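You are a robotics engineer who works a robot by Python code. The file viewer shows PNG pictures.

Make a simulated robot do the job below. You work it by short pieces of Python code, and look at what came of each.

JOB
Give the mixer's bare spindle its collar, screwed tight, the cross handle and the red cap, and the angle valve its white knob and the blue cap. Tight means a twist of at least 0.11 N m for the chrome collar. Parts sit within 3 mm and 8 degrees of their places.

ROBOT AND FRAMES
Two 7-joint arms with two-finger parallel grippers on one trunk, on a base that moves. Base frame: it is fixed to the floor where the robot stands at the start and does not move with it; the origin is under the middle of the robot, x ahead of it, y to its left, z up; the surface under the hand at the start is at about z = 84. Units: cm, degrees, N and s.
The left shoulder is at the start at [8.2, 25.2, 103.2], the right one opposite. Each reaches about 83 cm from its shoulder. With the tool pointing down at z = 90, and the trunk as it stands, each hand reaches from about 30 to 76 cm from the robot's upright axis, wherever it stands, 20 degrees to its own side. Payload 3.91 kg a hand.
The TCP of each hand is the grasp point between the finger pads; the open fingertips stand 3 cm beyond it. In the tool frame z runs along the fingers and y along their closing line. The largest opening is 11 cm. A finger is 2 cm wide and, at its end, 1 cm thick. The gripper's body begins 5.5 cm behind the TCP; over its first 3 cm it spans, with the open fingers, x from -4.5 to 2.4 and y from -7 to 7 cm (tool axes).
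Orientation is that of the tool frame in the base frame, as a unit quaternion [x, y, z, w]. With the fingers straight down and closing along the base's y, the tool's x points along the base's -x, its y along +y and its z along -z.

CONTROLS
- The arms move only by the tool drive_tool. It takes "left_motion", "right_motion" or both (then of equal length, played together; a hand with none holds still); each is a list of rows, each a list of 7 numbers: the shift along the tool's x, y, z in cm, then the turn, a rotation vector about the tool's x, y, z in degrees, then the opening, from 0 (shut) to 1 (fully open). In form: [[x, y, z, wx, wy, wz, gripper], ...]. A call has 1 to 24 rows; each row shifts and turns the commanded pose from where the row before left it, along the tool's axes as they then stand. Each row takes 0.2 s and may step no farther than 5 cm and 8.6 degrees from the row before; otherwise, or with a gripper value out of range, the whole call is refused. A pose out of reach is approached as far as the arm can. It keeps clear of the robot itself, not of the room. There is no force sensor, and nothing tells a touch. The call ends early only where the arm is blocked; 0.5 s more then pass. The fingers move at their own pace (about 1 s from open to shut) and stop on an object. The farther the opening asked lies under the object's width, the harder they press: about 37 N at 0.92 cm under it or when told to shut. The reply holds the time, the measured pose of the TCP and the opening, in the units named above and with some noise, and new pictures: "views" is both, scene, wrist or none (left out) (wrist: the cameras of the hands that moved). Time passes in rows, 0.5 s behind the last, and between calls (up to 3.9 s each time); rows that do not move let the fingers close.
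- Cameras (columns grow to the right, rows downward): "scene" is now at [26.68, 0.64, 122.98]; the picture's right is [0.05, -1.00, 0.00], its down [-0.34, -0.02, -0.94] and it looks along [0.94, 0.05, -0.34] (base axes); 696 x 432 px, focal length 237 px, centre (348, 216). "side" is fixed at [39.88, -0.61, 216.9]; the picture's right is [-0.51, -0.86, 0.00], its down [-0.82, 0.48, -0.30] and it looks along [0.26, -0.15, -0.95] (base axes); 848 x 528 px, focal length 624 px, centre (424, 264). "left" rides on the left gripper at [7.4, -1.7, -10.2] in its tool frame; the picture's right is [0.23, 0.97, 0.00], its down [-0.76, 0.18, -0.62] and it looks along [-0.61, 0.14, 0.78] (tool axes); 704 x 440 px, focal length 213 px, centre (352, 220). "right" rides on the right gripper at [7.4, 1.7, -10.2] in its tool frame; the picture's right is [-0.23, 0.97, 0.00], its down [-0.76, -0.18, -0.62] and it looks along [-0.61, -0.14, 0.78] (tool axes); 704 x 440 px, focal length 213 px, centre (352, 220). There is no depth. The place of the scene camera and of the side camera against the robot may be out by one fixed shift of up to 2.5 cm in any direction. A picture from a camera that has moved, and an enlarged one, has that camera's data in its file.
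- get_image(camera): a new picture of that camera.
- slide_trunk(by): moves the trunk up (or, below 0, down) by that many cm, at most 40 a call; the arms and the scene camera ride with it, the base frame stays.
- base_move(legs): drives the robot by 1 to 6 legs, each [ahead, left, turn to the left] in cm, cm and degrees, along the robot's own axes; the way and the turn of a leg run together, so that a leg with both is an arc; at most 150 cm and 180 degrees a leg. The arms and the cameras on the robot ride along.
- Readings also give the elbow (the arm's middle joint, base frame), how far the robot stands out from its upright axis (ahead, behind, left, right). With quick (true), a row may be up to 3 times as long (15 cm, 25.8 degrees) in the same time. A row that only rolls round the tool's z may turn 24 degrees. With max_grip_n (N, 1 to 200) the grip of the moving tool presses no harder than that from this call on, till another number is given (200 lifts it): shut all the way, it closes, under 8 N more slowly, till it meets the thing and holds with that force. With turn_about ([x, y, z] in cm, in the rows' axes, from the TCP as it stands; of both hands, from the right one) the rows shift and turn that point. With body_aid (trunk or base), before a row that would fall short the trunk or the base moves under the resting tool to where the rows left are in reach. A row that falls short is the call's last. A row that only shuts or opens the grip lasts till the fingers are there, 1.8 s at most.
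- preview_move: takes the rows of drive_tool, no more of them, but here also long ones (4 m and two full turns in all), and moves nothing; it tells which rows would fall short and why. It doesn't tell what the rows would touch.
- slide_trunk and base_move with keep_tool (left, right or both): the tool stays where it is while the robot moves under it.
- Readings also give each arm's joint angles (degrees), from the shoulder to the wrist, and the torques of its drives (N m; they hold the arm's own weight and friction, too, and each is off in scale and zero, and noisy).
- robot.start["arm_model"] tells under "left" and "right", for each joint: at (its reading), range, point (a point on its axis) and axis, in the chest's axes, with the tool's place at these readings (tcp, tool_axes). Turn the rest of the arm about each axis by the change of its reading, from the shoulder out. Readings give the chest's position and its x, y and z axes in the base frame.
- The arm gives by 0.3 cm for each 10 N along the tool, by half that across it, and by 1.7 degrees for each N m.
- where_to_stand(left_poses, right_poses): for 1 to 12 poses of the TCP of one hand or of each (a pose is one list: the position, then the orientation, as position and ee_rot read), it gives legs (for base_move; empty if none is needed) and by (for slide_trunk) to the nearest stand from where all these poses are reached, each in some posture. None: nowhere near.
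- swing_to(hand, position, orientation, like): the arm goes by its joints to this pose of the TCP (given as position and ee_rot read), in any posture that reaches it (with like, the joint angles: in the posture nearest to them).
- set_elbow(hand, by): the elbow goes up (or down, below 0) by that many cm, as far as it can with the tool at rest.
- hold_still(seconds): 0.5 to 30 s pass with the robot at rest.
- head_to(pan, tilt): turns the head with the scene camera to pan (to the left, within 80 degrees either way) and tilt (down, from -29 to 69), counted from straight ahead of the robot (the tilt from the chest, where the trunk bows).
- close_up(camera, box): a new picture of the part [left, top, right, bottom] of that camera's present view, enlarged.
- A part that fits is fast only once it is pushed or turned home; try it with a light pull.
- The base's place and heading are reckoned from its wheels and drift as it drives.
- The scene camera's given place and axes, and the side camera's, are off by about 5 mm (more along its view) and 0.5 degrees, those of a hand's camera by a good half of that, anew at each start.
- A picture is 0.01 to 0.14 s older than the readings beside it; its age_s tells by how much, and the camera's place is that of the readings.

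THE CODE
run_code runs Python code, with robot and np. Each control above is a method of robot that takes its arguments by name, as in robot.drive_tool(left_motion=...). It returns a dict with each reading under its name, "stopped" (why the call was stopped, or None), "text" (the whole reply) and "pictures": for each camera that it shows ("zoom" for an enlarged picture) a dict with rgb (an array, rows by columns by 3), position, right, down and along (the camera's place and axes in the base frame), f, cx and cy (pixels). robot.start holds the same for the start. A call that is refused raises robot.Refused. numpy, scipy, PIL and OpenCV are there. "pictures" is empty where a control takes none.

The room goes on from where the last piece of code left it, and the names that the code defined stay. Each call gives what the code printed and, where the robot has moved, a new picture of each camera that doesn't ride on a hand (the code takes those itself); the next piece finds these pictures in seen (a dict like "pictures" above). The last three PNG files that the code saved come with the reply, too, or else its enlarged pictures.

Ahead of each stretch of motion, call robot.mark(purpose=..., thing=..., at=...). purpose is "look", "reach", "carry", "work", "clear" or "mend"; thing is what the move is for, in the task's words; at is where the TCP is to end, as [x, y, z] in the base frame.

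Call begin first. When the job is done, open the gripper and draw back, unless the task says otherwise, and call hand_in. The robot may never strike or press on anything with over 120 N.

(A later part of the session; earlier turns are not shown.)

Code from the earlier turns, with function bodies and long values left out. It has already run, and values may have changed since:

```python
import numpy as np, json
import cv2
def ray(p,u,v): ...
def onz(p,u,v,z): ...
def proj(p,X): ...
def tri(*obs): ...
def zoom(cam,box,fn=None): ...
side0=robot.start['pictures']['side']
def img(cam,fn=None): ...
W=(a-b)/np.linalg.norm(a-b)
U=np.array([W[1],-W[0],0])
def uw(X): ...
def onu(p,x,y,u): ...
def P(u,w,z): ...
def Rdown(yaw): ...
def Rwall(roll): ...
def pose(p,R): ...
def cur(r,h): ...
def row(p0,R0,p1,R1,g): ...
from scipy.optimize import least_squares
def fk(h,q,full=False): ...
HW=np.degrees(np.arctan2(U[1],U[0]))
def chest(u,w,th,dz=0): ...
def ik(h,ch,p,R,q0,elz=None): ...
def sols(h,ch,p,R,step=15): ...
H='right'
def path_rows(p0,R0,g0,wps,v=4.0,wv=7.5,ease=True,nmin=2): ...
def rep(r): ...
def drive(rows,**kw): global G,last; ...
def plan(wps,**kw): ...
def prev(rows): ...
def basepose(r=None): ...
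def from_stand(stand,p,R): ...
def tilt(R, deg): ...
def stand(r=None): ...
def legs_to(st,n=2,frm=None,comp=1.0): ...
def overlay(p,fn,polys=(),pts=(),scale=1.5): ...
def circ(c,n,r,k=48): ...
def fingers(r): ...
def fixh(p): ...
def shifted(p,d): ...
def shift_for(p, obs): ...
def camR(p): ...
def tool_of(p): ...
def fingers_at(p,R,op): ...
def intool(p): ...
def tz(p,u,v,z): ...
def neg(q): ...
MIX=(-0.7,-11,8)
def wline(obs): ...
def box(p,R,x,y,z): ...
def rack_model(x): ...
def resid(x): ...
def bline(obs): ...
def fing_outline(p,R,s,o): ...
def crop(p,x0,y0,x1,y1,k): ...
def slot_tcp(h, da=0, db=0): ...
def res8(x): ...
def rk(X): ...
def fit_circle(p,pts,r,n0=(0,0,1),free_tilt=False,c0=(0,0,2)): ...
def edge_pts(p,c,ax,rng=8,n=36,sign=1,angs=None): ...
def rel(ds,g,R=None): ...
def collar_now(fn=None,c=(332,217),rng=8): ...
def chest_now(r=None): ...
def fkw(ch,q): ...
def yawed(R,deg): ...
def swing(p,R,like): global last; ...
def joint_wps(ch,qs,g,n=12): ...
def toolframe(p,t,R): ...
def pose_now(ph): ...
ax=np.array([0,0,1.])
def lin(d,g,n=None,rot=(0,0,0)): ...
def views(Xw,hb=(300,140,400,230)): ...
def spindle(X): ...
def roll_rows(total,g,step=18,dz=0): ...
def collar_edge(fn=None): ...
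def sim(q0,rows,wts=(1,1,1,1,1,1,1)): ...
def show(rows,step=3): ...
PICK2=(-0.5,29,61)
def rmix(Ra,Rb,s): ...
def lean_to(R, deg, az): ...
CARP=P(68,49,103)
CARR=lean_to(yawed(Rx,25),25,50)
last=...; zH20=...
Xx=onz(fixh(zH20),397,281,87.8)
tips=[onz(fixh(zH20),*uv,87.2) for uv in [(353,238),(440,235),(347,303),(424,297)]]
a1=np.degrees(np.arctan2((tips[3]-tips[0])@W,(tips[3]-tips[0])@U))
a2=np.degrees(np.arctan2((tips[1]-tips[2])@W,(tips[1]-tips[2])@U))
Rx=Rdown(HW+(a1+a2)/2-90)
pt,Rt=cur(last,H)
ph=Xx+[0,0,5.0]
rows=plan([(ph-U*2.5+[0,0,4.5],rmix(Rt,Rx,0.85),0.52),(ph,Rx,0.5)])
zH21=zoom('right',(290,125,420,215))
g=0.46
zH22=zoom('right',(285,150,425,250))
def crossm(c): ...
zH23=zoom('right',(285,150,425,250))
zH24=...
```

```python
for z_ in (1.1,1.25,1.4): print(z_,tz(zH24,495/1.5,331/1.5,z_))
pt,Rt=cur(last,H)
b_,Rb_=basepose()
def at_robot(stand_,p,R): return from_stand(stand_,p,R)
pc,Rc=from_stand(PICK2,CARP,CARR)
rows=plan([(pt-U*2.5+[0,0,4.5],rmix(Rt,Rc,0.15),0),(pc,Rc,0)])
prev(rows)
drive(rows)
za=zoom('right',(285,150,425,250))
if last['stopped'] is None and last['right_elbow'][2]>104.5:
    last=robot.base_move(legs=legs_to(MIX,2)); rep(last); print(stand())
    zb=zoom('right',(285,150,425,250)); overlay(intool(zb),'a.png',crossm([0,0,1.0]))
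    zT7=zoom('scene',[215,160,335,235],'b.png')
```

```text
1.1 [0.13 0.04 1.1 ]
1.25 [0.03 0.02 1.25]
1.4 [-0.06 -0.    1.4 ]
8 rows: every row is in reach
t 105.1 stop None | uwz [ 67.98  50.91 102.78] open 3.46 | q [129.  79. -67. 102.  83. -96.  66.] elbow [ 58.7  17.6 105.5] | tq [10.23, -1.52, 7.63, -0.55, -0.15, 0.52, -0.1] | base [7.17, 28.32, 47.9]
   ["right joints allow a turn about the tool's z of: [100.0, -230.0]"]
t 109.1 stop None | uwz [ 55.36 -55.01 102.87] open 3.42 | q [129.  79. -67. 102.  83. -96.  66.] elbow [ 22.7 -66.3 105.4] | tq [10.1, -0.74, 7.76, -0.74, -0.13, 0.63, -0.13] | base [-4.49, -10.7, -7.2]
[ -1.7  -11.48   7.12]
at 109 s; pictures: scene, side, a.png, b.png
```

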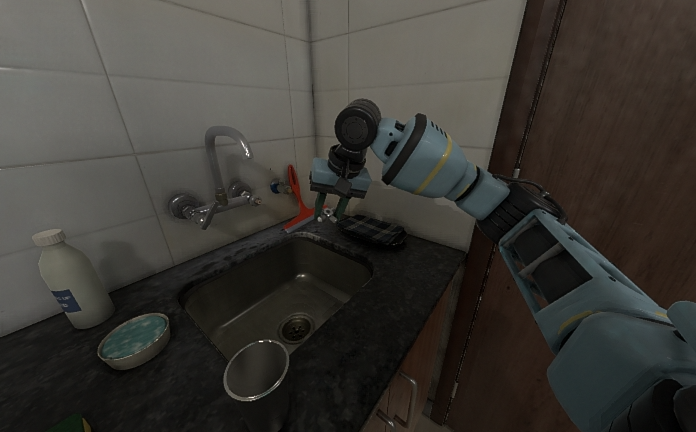

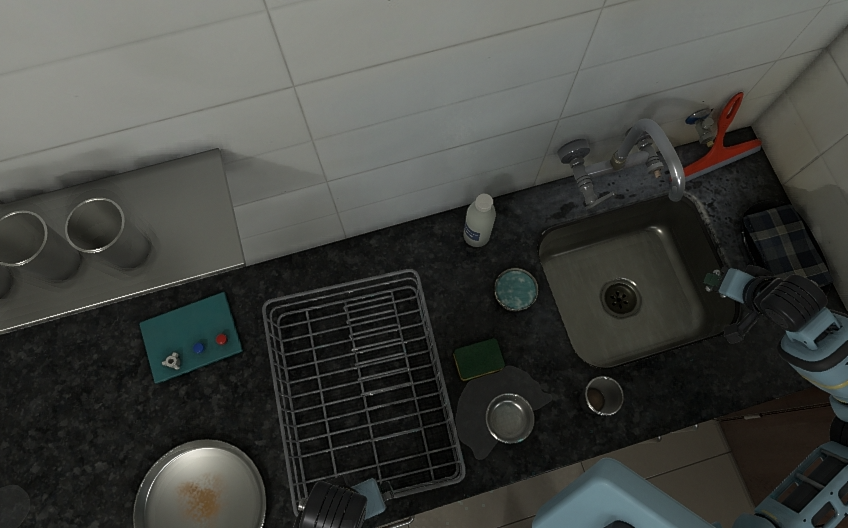

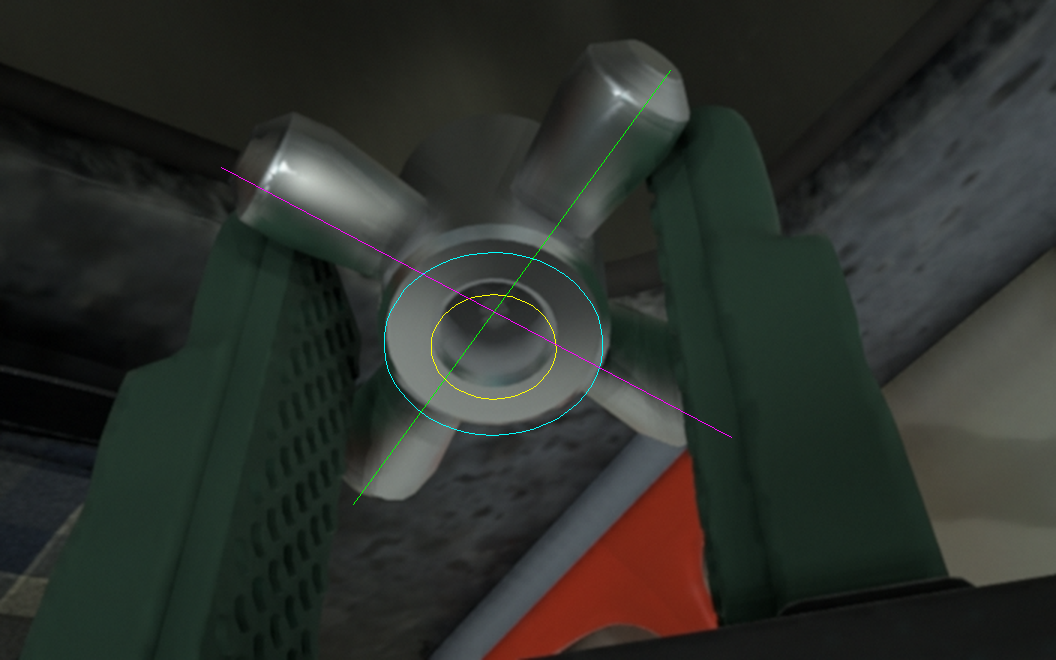

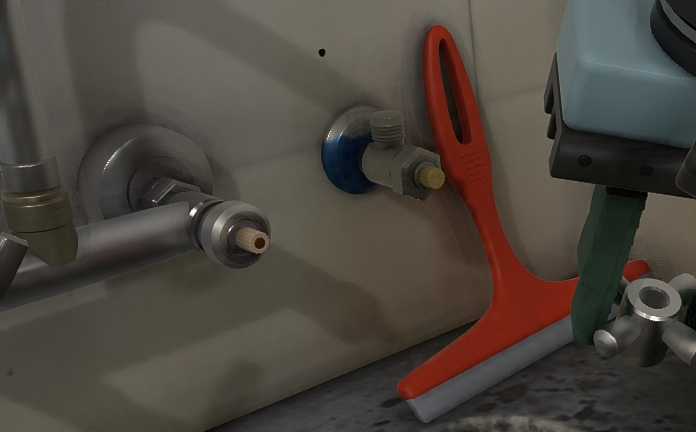

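```python
SCS=P(-0.12,-0.66,0.68); SDS=P(1.38,-0.11,0.45)
Xs=onz(shifted(zT7,SCS),260,243,98.6); print(uw(Xs))
Xs=P(81.3,0,98.65)+W*(W@onu(shifted(zT7,SCS),260,243,81.3)); print(uw(Xs),uw(onu(shifted(zT7,SCS),260,243,81.3)))
pt,Rt=cur(last,H); Rp=Rwall(0); pp=Xs-U*9.3
rows=plan([(P(67,-54,99.5),rmix(Rt,Rp,0.8),0),(pp,Rp,0)])
prev(rows+[[0,0,4.5,0,0,0,0]]*2); show(rows+[[0,0,4.5,0,0,0,0]]*2,step=4)
drive(rows)
def views(Xw,hb=(300,120,400,230),half=(32,20),sch=(24,15)):
    zh=zoom('right',hb); t,R=pose_now(zh)
    c=proj(shifted(side0,SDS),Xw); zs=zoom('side',[c[0]-half[0],c[1]-half[1],c[0]+half[0],c[1]+half[1]])
    sc0=img('scene'); c=proj(shifted(sc0,SCS),Xw); zc_=zoom('scene',[c[0]-sch[0],c[1]-sch[1],c[0]+sch[0],c[1]+sch[1]])
    return intool(zh),toolframe(shifted(zs,SDS),t,R),toolframe(shifted(zc_,SCS),t,R),t,R
hd,sd,sc,t,R=views(Xs-U*4,half=(56,35),sch=(32,20))
Xe=R.T@(Xs-t); print(Xe)
cX=np.array([0.01,0.02,1.28])
FX=fingers_at(np.zeros(3),np.eye(3),last['right_opening'])+[circ(cX,ax,1.05),circ(cX+2.65*ax,ax,1.15)]
sp2=lambda X:[circ(X,ax,0.55),circ(X+1.25*ax,ax,0.91),[X,X+ax*8]]
overlay(hd,'a.png',sp2(Xe)+FX[2:]); overlay(sd,'b.png',sp2(Xe)+FX); overlay(sc,'c.png',sp2(Xe)+FX)
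```

```text
[ 81.57 -53.48  98.6 ]
[ 81.3  -53.34  98.65] [ 81.3  -53.34  98.71]
14 rows: every row is in reach
    3 [124.  84. -69. 112.  68. -76.  63.] tcp [ 58.4 -55.  101.6] elbow [ 20.  -67.5 104.6] wrist [ 45. -53. 115.]
    7 [115.  84. -76. 112.  34. -47.  71.] tcp [ 65.  -54.3  99.9] elbow [ 20.2 -67.5 103.3] wrist [ 47. -53. 106.]
    11 [104.  75. -74.  97. -10. -29.  96.] tcp [ 71.9 -53.5  98.6] elbow [ 24.6 -65.5 100.4] wrist [ 53. -53.  99.]
    13 [109.  60. -75.  72.  -9. -19.  91.] tcp [ 80.9 -53.5  98.6] elbow [ 31.9 -60.5  99.3] wrist [ 62. -53.  99.]
    min elbow z 99.3
t 112.0 stop None | uwz [ 72.04 -53.47  98.55] open 3.42 | q [102.  75. -72.  97. -11. -29.  96.] elbow [ 24.7 -65.4 100.4] | tq [12.36, 5.59, 9.59, 0.93, -0.59, 0.03, -0.04] | base [-4.5, -10.72, -7.2]
   ["right joints allow a turn about the tool's z of: [320.0, -300.0]"]
[-0.07  0.14  9.27]
at 112 s; pictures: scene, side, a.png, b.png, c.png
```

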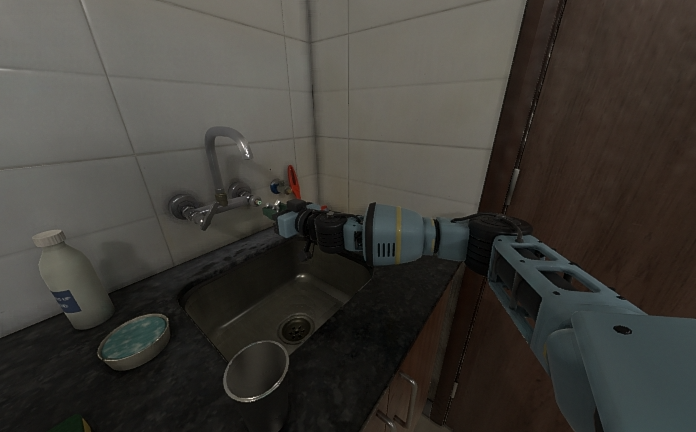

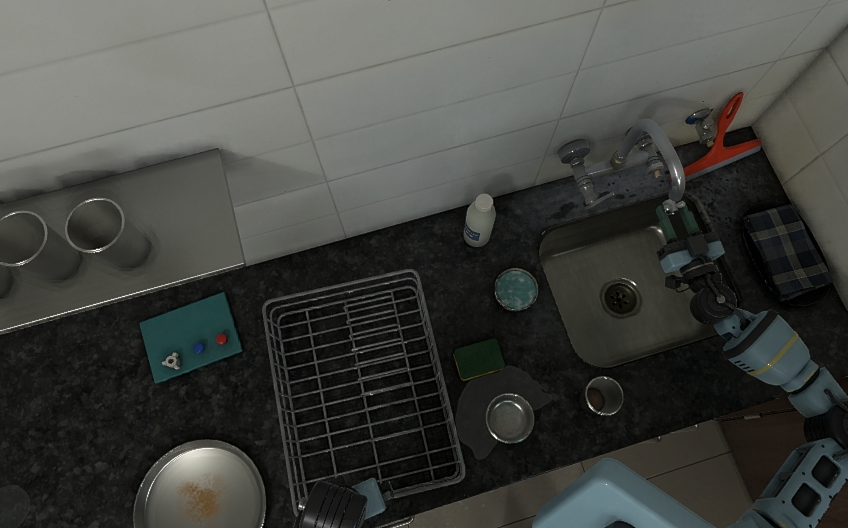

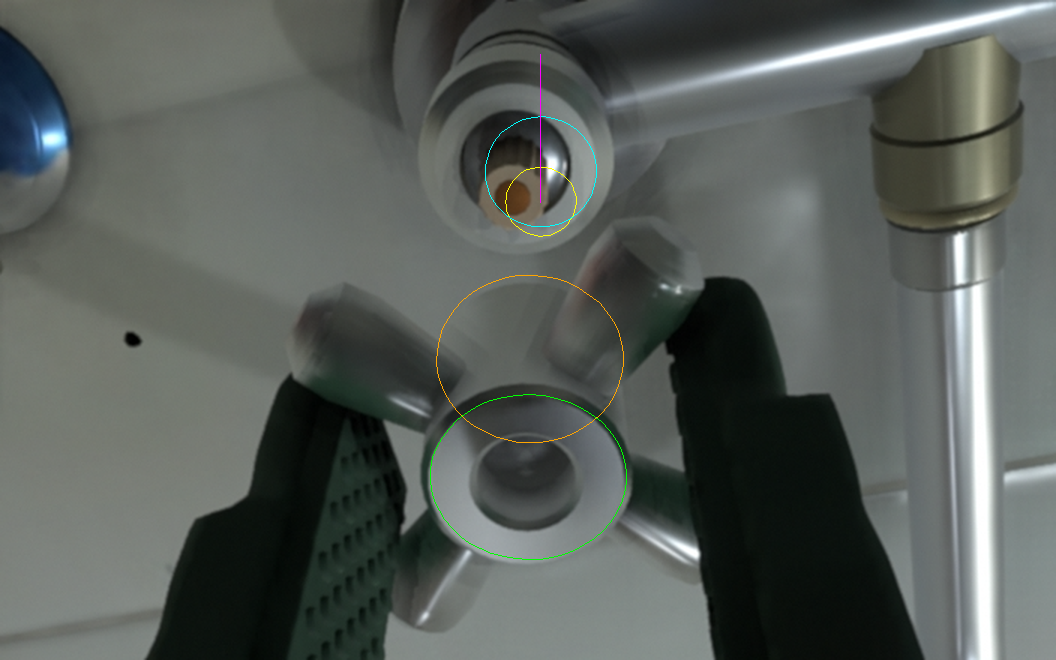

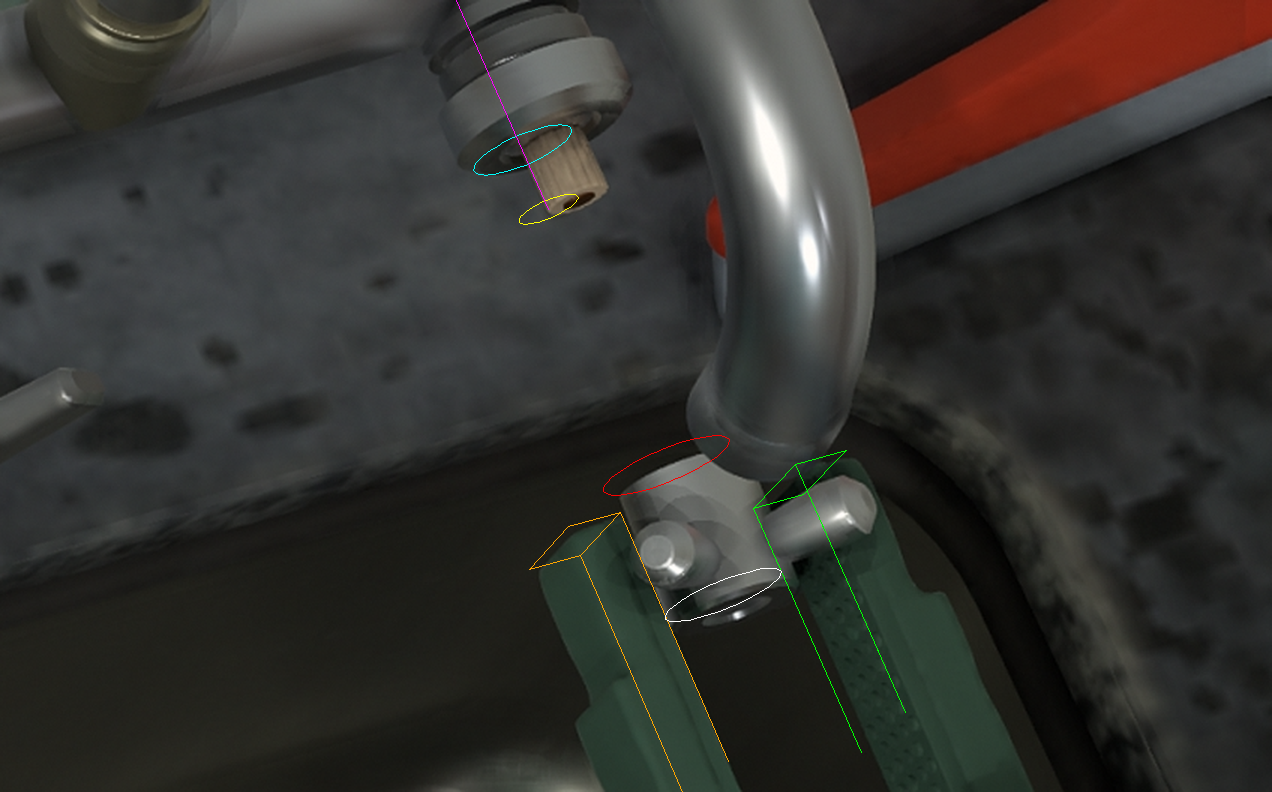

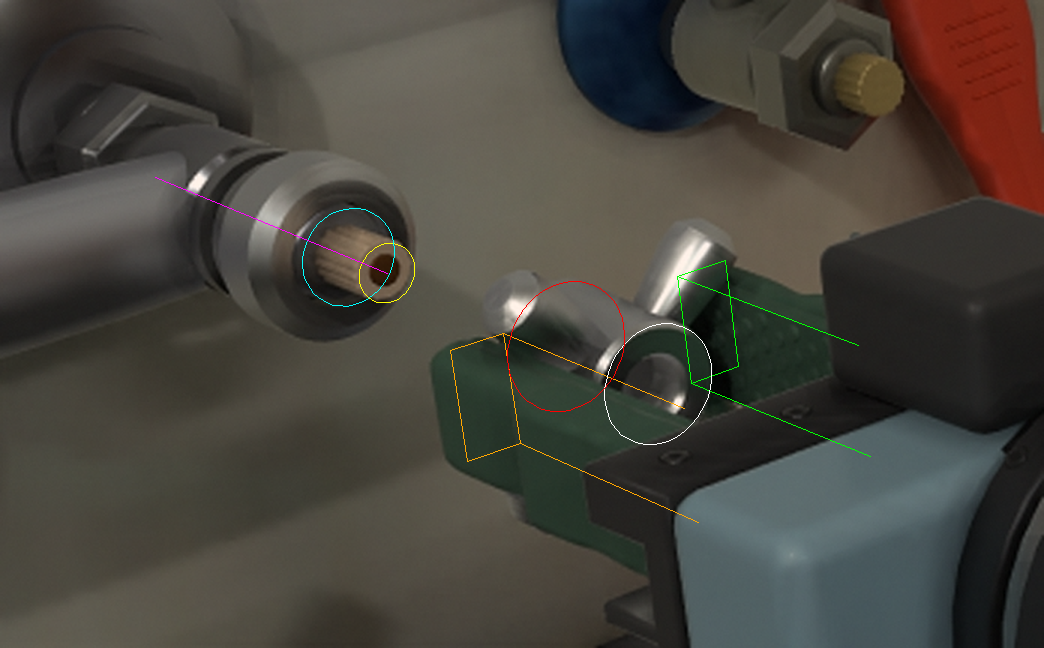

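```python
def k15(a): return (a[0]/1.5,a[1]/1.5)
def rel_tri(hd,sd,sc,tip_h,tip_s,tip_c,ref,ref_s,ref_c):
    sd2=shifted(sd,shift_for(sd,[(ref,k15(ref_s))])); sc2=shifted(sc,shift_for(sc,[(ref,k15(ref_c))]))
    ob=[(sd2,*k15(tip_s)),(sc2,*k15(tip_c))]+([(hd,*k15(tip_h))] if tip_h else [])
    X,e=tri(*ob)
    if tip_h: print('hand+side',tri(ob[0],ob[2]),'hand+scene',tri(ob[1],ob[2]))
    print('all',X,e); return X
Xt=rel_tri(hd,sd,sc,(512,197),(579,200),(384,268),cX,(737,611),(652,386))
e=edge_pts(hd,(516/1.5,164/1.5),(36,36),rng=4,angs=np.r_[150:391:15]); 
def fit_c2(q,pts,r,c0):
    f=lambda x:[np.linalg.norm(onz(q,*uv,x[2])-x)-r for uv in pts]
    s=least_squares(f,c0); return s.x,np.abs(s.fun).max()
print('collar hole',fit_c2(hd,e,0.912,[0,0,10.5]))
```

```text
hand+side (array([-0.04, -0.34,  9.66]), [0.02, 0.02]) hand+scene (array([-0.01, -0.26,  9.73]), [0.07, 0.07])
all [-0.02 -0.29  9.69] [0.08, 0.11, 0.04]
collar hole (array([ 0.17, -0.23, 10.39]), np.float64(0.007052895797727499))
at 112 s; pictures: none, as the robot has not moved
```

```python
drive([[-0.01,-0.1,0.5,0,0,0,0],[-0.02,-0.14,1.2,0,0,0,0],[-0.01,-0.08,1.6,0,0,0,0],[0,0,1.3,0,0,0,0],[0,0,0.7,0,0,0,0]])
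SPW=t+R@Xt
hd,sd,sc,t,R=views(SPW-U*0.5,hb=(300,130,400,225))
Xe=np.array([0.01,0.02,4.38]); print(R.T@(SPW-t))
sp2=lambda X:[circ(X,ax,0.55),circ(X+1.2*ax,ax,0.91),circ(X+1.2*ax,ax,1.32),circ(X+1.52*ax,ax,1.62),[X-3*ax,X+ax*8]]
overlay(hd,'a.png',sp2(Xe)+FX[2:]); overlay(sd,'b.png',sp2(Xe)+FX[2:]); overlay(sc,'c.png',sp2(Xe)+FX[2:])
```

```text
t 113.4 stop None | uwz [ 77.31 -53.67  98.53] open 3.42 | q [104.  66. -72.  83.  -9. -23.  91.] elbow [ 28.8 -62.7  99.3] | tq [14.78, 4.71, 8.94, 1.35, -0.5, 0.08, -0.02] | base [-4.5, -10.72, -7.2]
   ["right joints allow a turn about the tool's z of: [310.0, -310.0]"]
[-0.05 -0.09  4.39]
at 113 s; pictures: scene, side, a.png, b.png, c.png
```

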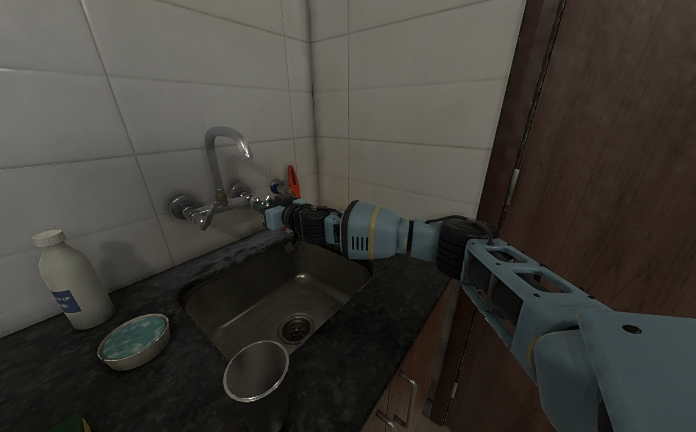

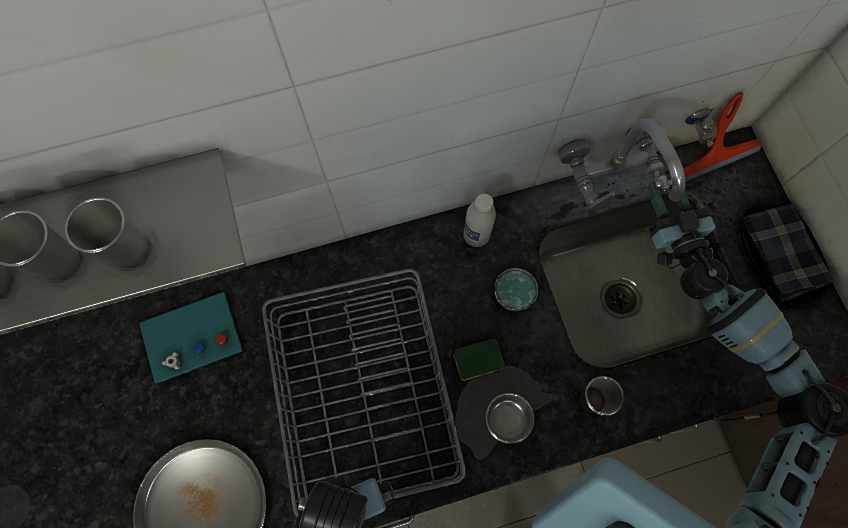

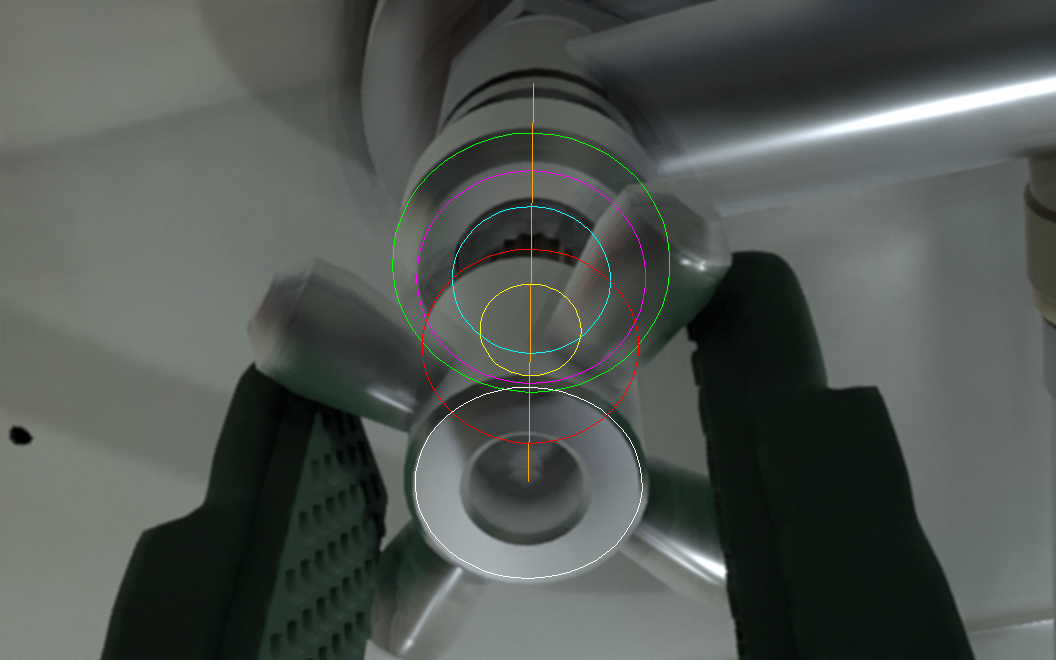

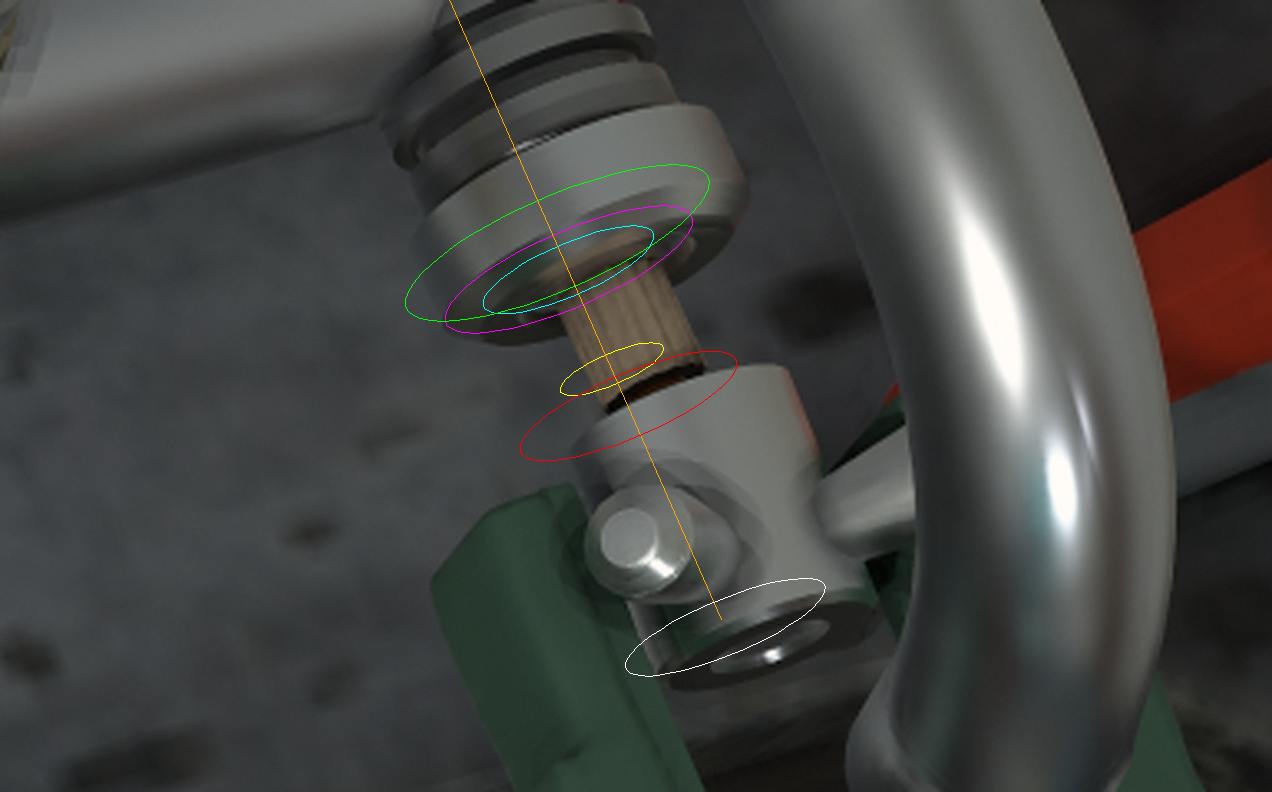

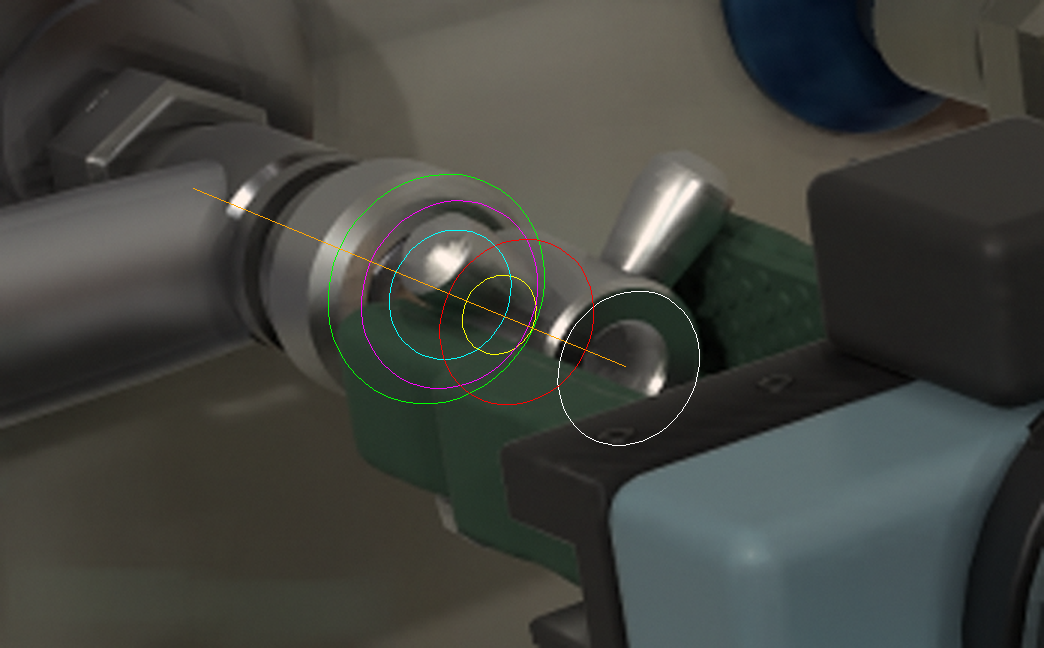

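```python
robot.mark(purpose='work',thing='cross handle',at=(t+R@np.array([0,0,1.7])).tolist())
drive([[0.08,0.05,0.2,0,0,0,0],[0,0,0.3,0,0,0,0],[0,0,0.3,0,0,0,0],[0,0,0.25,0,0,0,0]])
hd,sd,sc,t,R=views(SPW-U*0.5,hb=(300,130,400,225))
Xe=np.array([0.01,0.02,3.33]); print(R.T@(SPW-t))
overlay(hd,'a.png',sp2(Xe)[1:]+FX[2:]); overlay(sd,'b.png',[])
```

```text
t 114.6 stop None | uwz [ 78.41 -53.68  98.64] open 3.42 | q [105.  64. -72.  80.  -9. -22.  91.] elbow [ 29.6 -62.1  99.2] | tq [14.69, 4.24, 8.81, 0.99, -0.43, 0.14, -0.04] | base [-4.5, -10.72, -7.2]
   ["right joints allow a turn about the tool's z of: [310.0, -320.0]"]
[-0.02 -0.08  3.28]
at 115 s; pictures: scene, side, a.png, b.png
```

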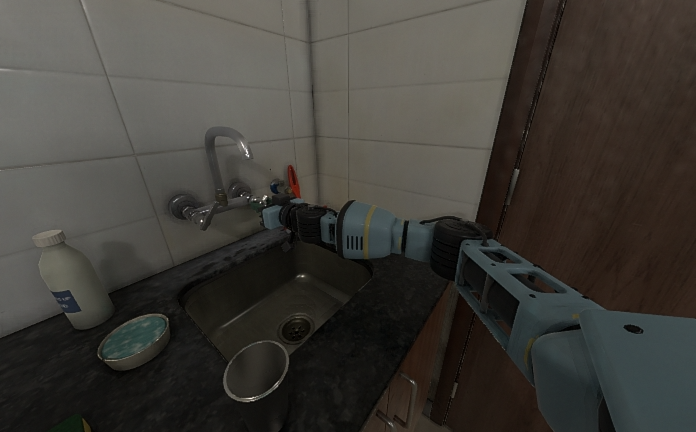

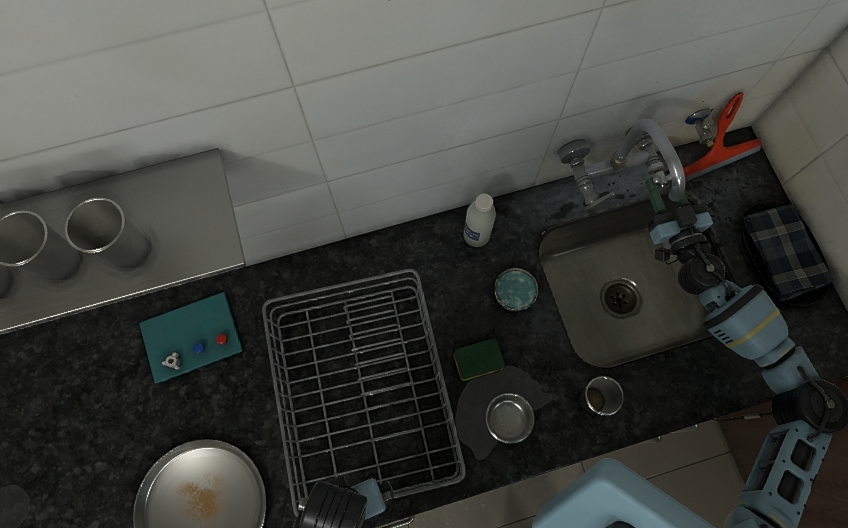

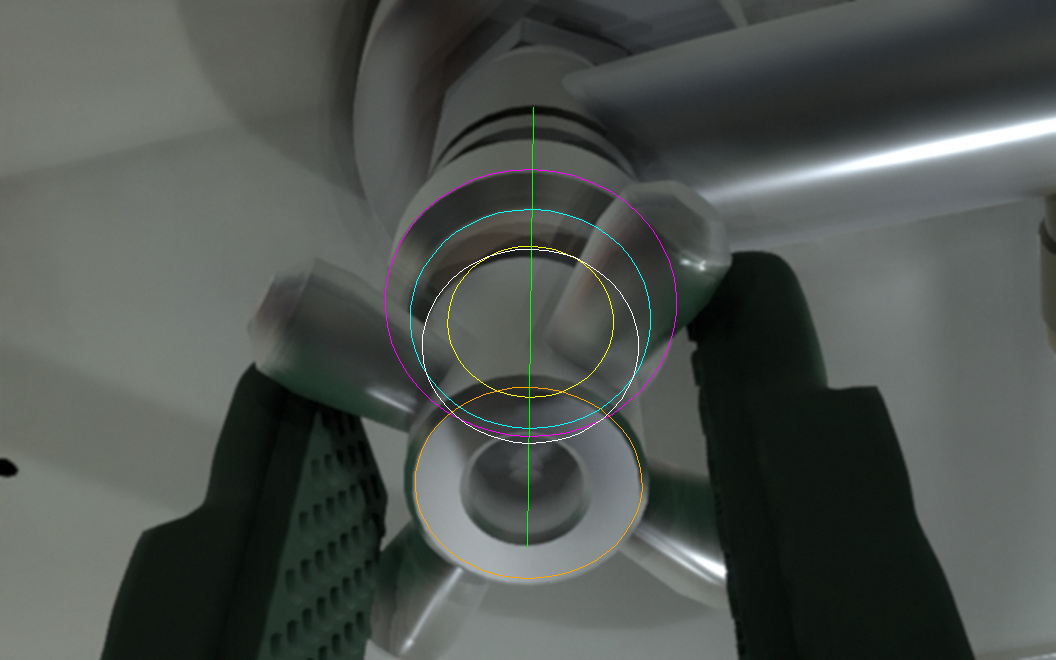

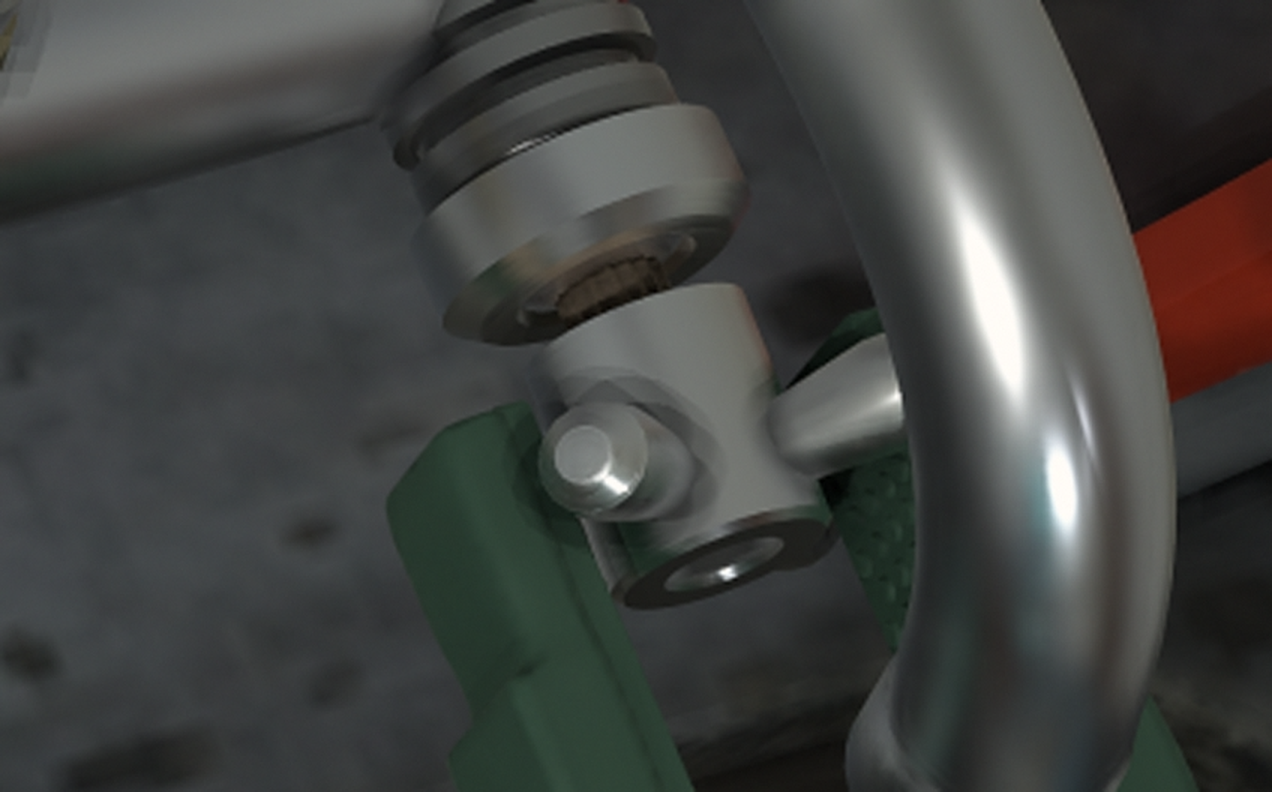

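```python
drive([[0,0,0.3,0,0,0,0],[0,0,0.3,0,0,0,0],[0,0,0.3,0,0,0,0],[0,0,0.25,0,0,0,0]])
hd,sd,sc,t,R=views(SPW-U*0.5,hb=(300,130,400,225))
print(R.T@(SPW-t))
overlay(hd,'a.png',FX[2:]); overlay(sd,'b.png',[])
```

```text
t 115.7 stop None | uwz [ 79.01 -53.66  98.55] open 3.42 | q [108.  64. -76.  78.  -9. -20.  92.] elbow [ 30.5 -61.7  99.6] | tq [17.52, 2.14, 10.23, 0.02, -0.57, -0.37, -0.07] | base [-4.51, -10.71, -7.2]
   ["right joints allow a turn about the tool's z of: [310.0, -320.0]"]
[-0.03 -0.13  2.72]
at 116 s; pictures: scene, side, a.png, b.png
```

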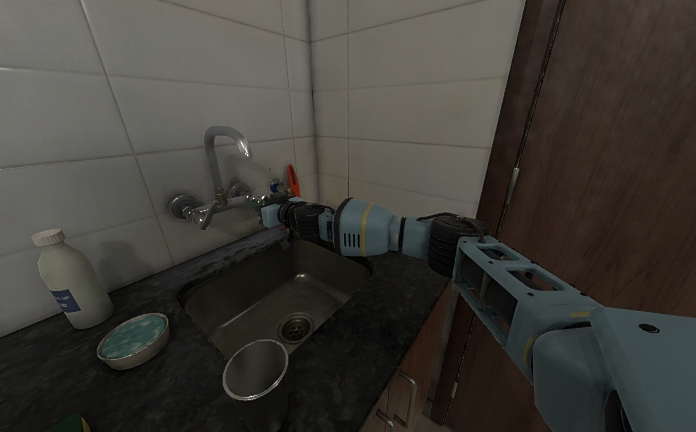

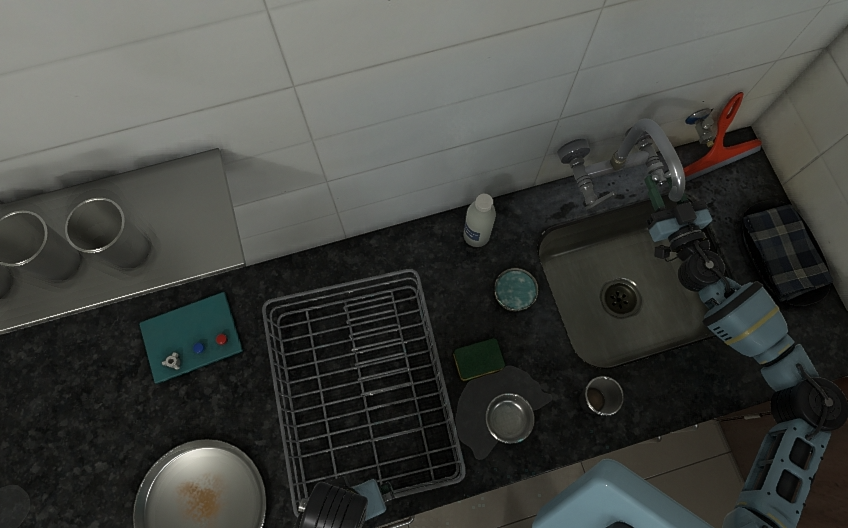

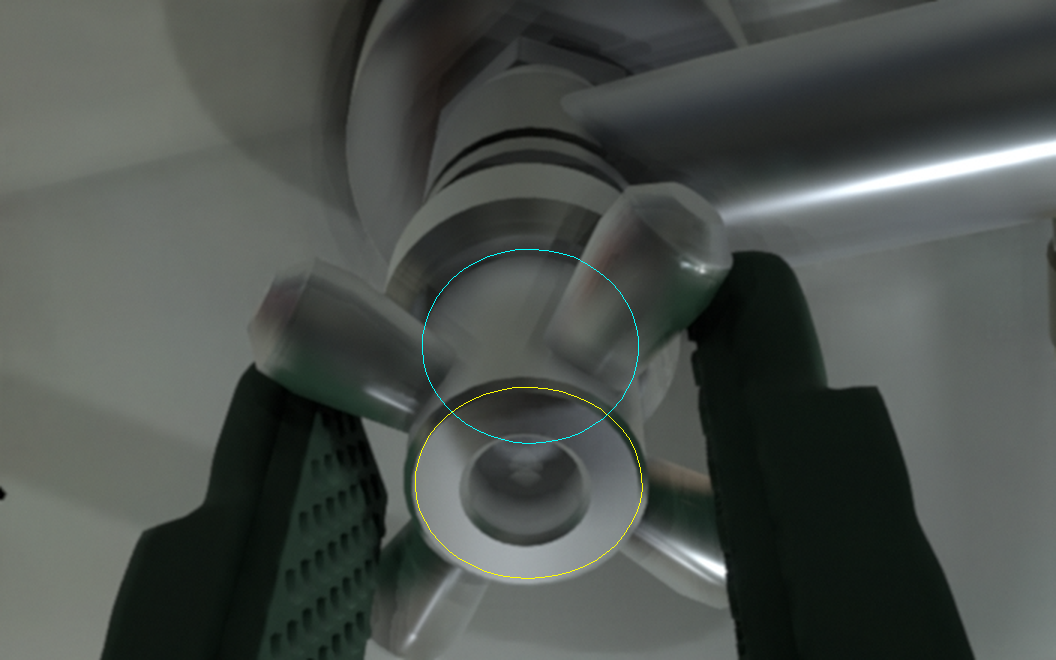

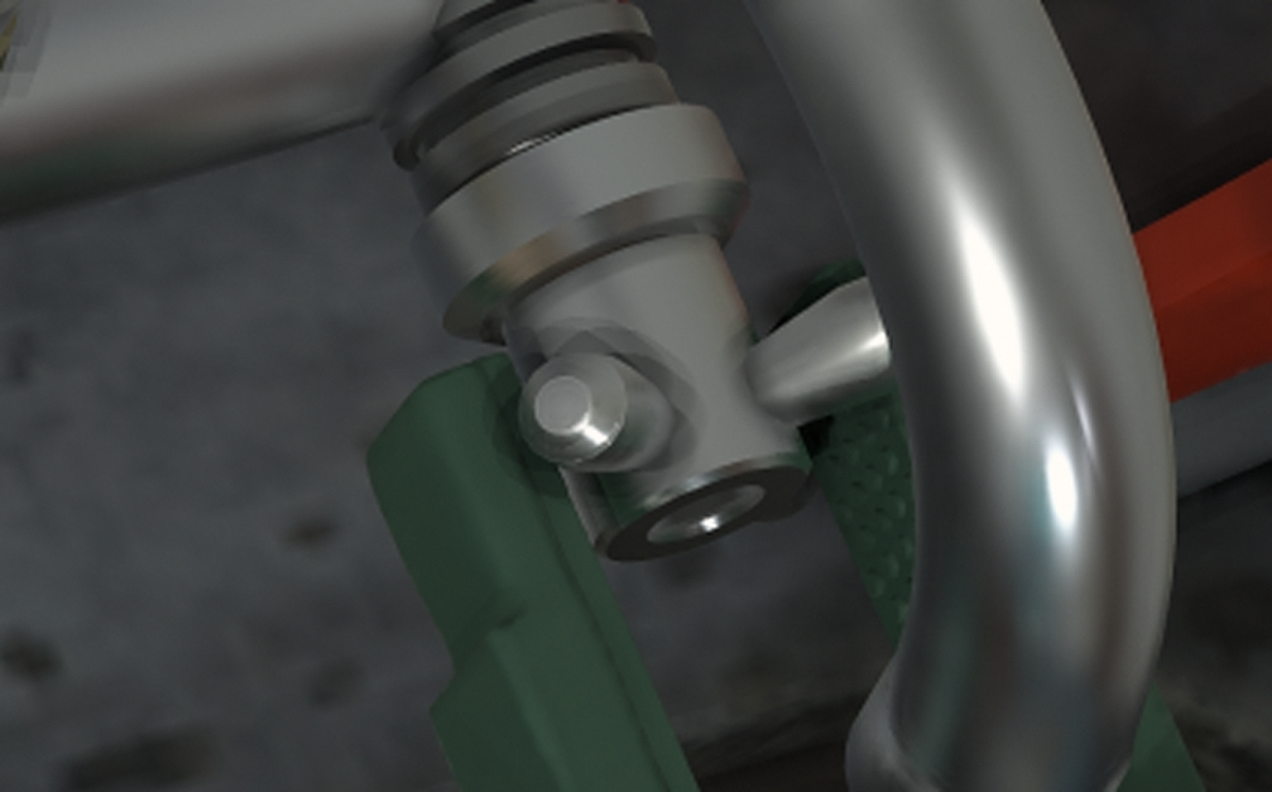

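```python
cS=proj(shifted(side0,SDS),SPW-U*0.5); boxS=[cS[0]-32,cS[1]-20,cS[0]+32,cS[1]+20]
def track(za,zb,box):
    x0,y0,x1,y1=box; A=cv2.GaussianBlur(za['rgb'].astype(np.float32).mean(2),(0,0),1); B=cv2.GaussianBlur(zb['rgb'].astype(np.float32).mean(2),(0,0),1)
    m=30; r=cv2.matchTemplate(B[max(0,y0-m):y1+m,max(0,x0-m):x1+m],A[y0:y1,x0:x1],cv2.TM_CCOEFF_NORMED); _,v,_,(x,y)=cv2.minMaxLoc(r)
    return x-(x0-max(0,x0-m)),y-(y0-max(0,y0-m)),round(v,2)
s0_=zoom('side',boxS)
drive([[0,0,0.25,0,0,0,0],[0,0,0.25,0,0,0,0]])
s1_=zoom('side',boxS,'a.png'); print('hub moved px (63/cm)',track(s0_,s1_,(420,290,530,370)))
drive([[0,0,-0.5,0,0,0,0],[0,0,-0.5,0,0,0,0],[0,0,-0.4,0,0,0,0]])
s2_=zoom('side',boxS,'b.png'); print('hub moved px',track(s1_,s2_,(420,290,530,370)))
```

```text
t 116.5 stop None | uwz [ 79.06 -53.68  98.57] open 3.42 | q [108.  63. -76.  77.  -9. -20.  92.] elbow [ 30.3 -61.6  99.1] | tq [18.39, 0.59, 10.26, -2.06, -0.57, -0.28, -0.1] | base [-4.51, -10.71, -7.2]
   ["right joints allow a turn about the tool's z of: [310.0, -320.0]"]
hub moved px (63/cm) (4, -2, 0.99)
t 117.4 stop None | uwz [ 79.06 -53.68  98.57] open 3.42 | q [108.  64. -75.  79.  -9. -21.  92.] elbow [ 30.1 -61.7  99.7] | tq [13.73, 2.92, 7.84, 2.23, -0.33, 0.43, -0.01] | base [-4.45, -10.73, -7.2]
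   ["right joints allow a turn about the tool's z of: [310.0, -320.0]"]
hub moved px (0, 0, 1.0)
at 117 s; pictures: scene, side, a.png, b.png
```

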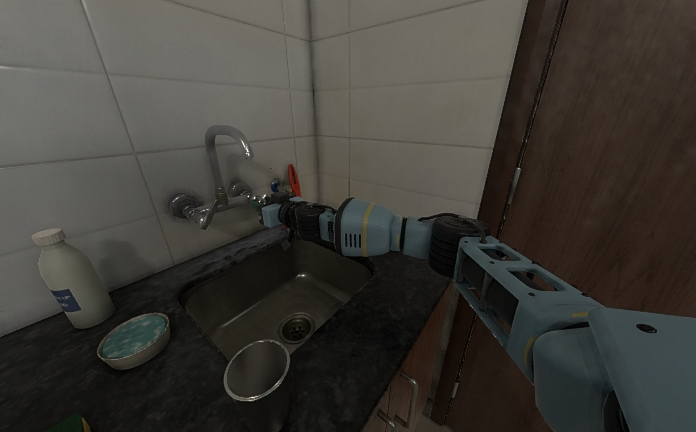

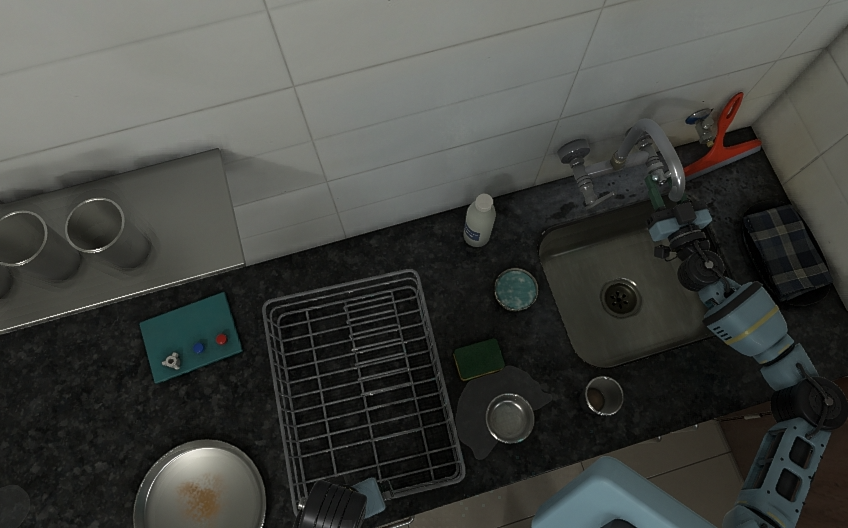

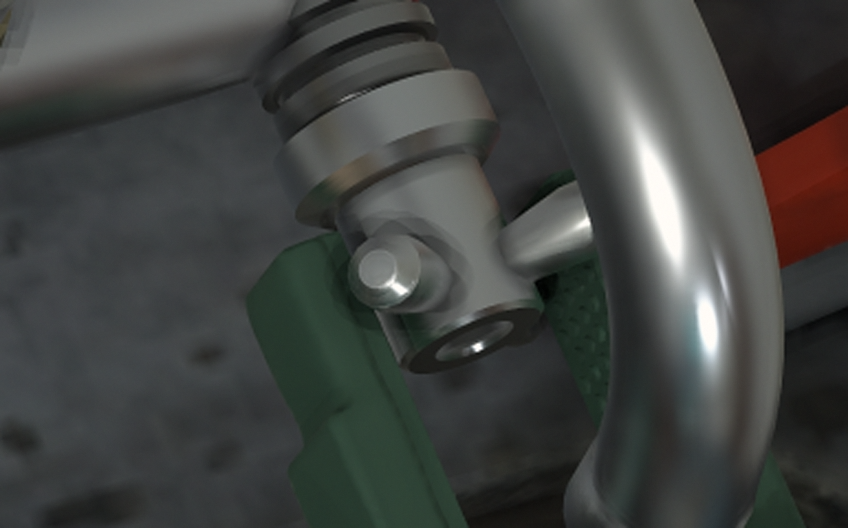

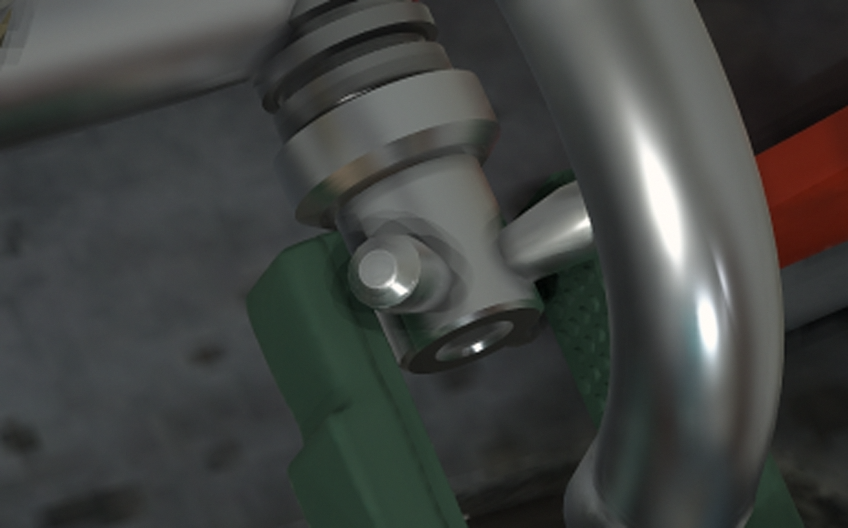

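```python
pt,Rt=cur(last,H); g=0.45; gx=0.40
pc,Rc=from_stand(PICK2,CARP,CARR)
rows=[[0,0,0.3,0,0,0,0],[0,0,0,0,0,0,g]]+path_rows(pt,Rt,g,[(pt-U*4,Rt,g),(P(69,-54,99.8),rmix(Rt,Rc,0.3),g),(pc,Rc,gx)])
prev(rows); show(rows,step=6)
robot.mark(purpose='clear',thing='cross handle',at=pc.tolist())
drive(rows)
zT8=zoom('scene',[228,178,292,218],'a.png'); s3_=zoom('side',boxS,'b.png'); print(track(s2_,s3_,(420,290,530,370)))
PICK3=(-0.5,24,60)
if last['stopped'] is None and last['right_elbow'][2]>104.5:
    robot.mark(purpose='reach',thing='red cap',at=P(75.2,45.2,88.8).tolist())
    last=robot.base_move(legs=legs_to(PICK3,2)); rep(last); print(stand())
    Rh=img('right'); c=proj(Rh,P(75,50,86.5)); zH30=zoom('right',[c[0]-100,c[1]-62,c[0]+100,c[1]+62],'c.png')
```

```text
15 rows: every row is in reach
    5 [117.  76. -82. 100.  23. -37.  75.] tcp [ 71.  -53.9  99.3] elbow [ 24.6 -65.8 102.6] wrist [ 53. -53. 104.]
    11 [132.  80. -76. 106.  73. -81.  63.] tcp [ 59.3 -54.8 102. ] elbow [ 22.4 -66.7 105.4] wrist [ 48. -53. 117.]
    14 [136.  80. -74. 102.  84. -96.  66.] tcp [ 55.1 -55.1 103. ] elbow [ 22.5 -66.6 106.1] wrist [ 47. -55. 120.]
    min elbow z 99.4
t 121.6 stop None | uwz [ 54.88 -54.97 102.94] open 4.43 | q [132.  80. -70. 103.  84. -96.  67.] elbow [ 22.3 -66.6 105.8] | tq [10.04, -1.56, 7.41, -0.52, -0.08, 0.51, -0.1] | base [-4.49, -10.72, -7.2]
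   ["right joints allow a turn about the tool's z of: [100.0, -230.0]"]
(0, 0, 0.96)
t 125.4 stop None | uwz [ 67.59  43.66 103.04] open 4.43 | q [132.  80. -70. 103.  84. -96.  66.] elbow [ 57.5  10.3 106. ] | tq [9.18, -2.69, 7.71, -0.69, -0.19, 0.48, 0.01] | base [5.32, 23.47, 46.2]
[-0.65 24.06 60.52]
at 125 s; pictures: scene, side, a.png, b.png, c.png
```

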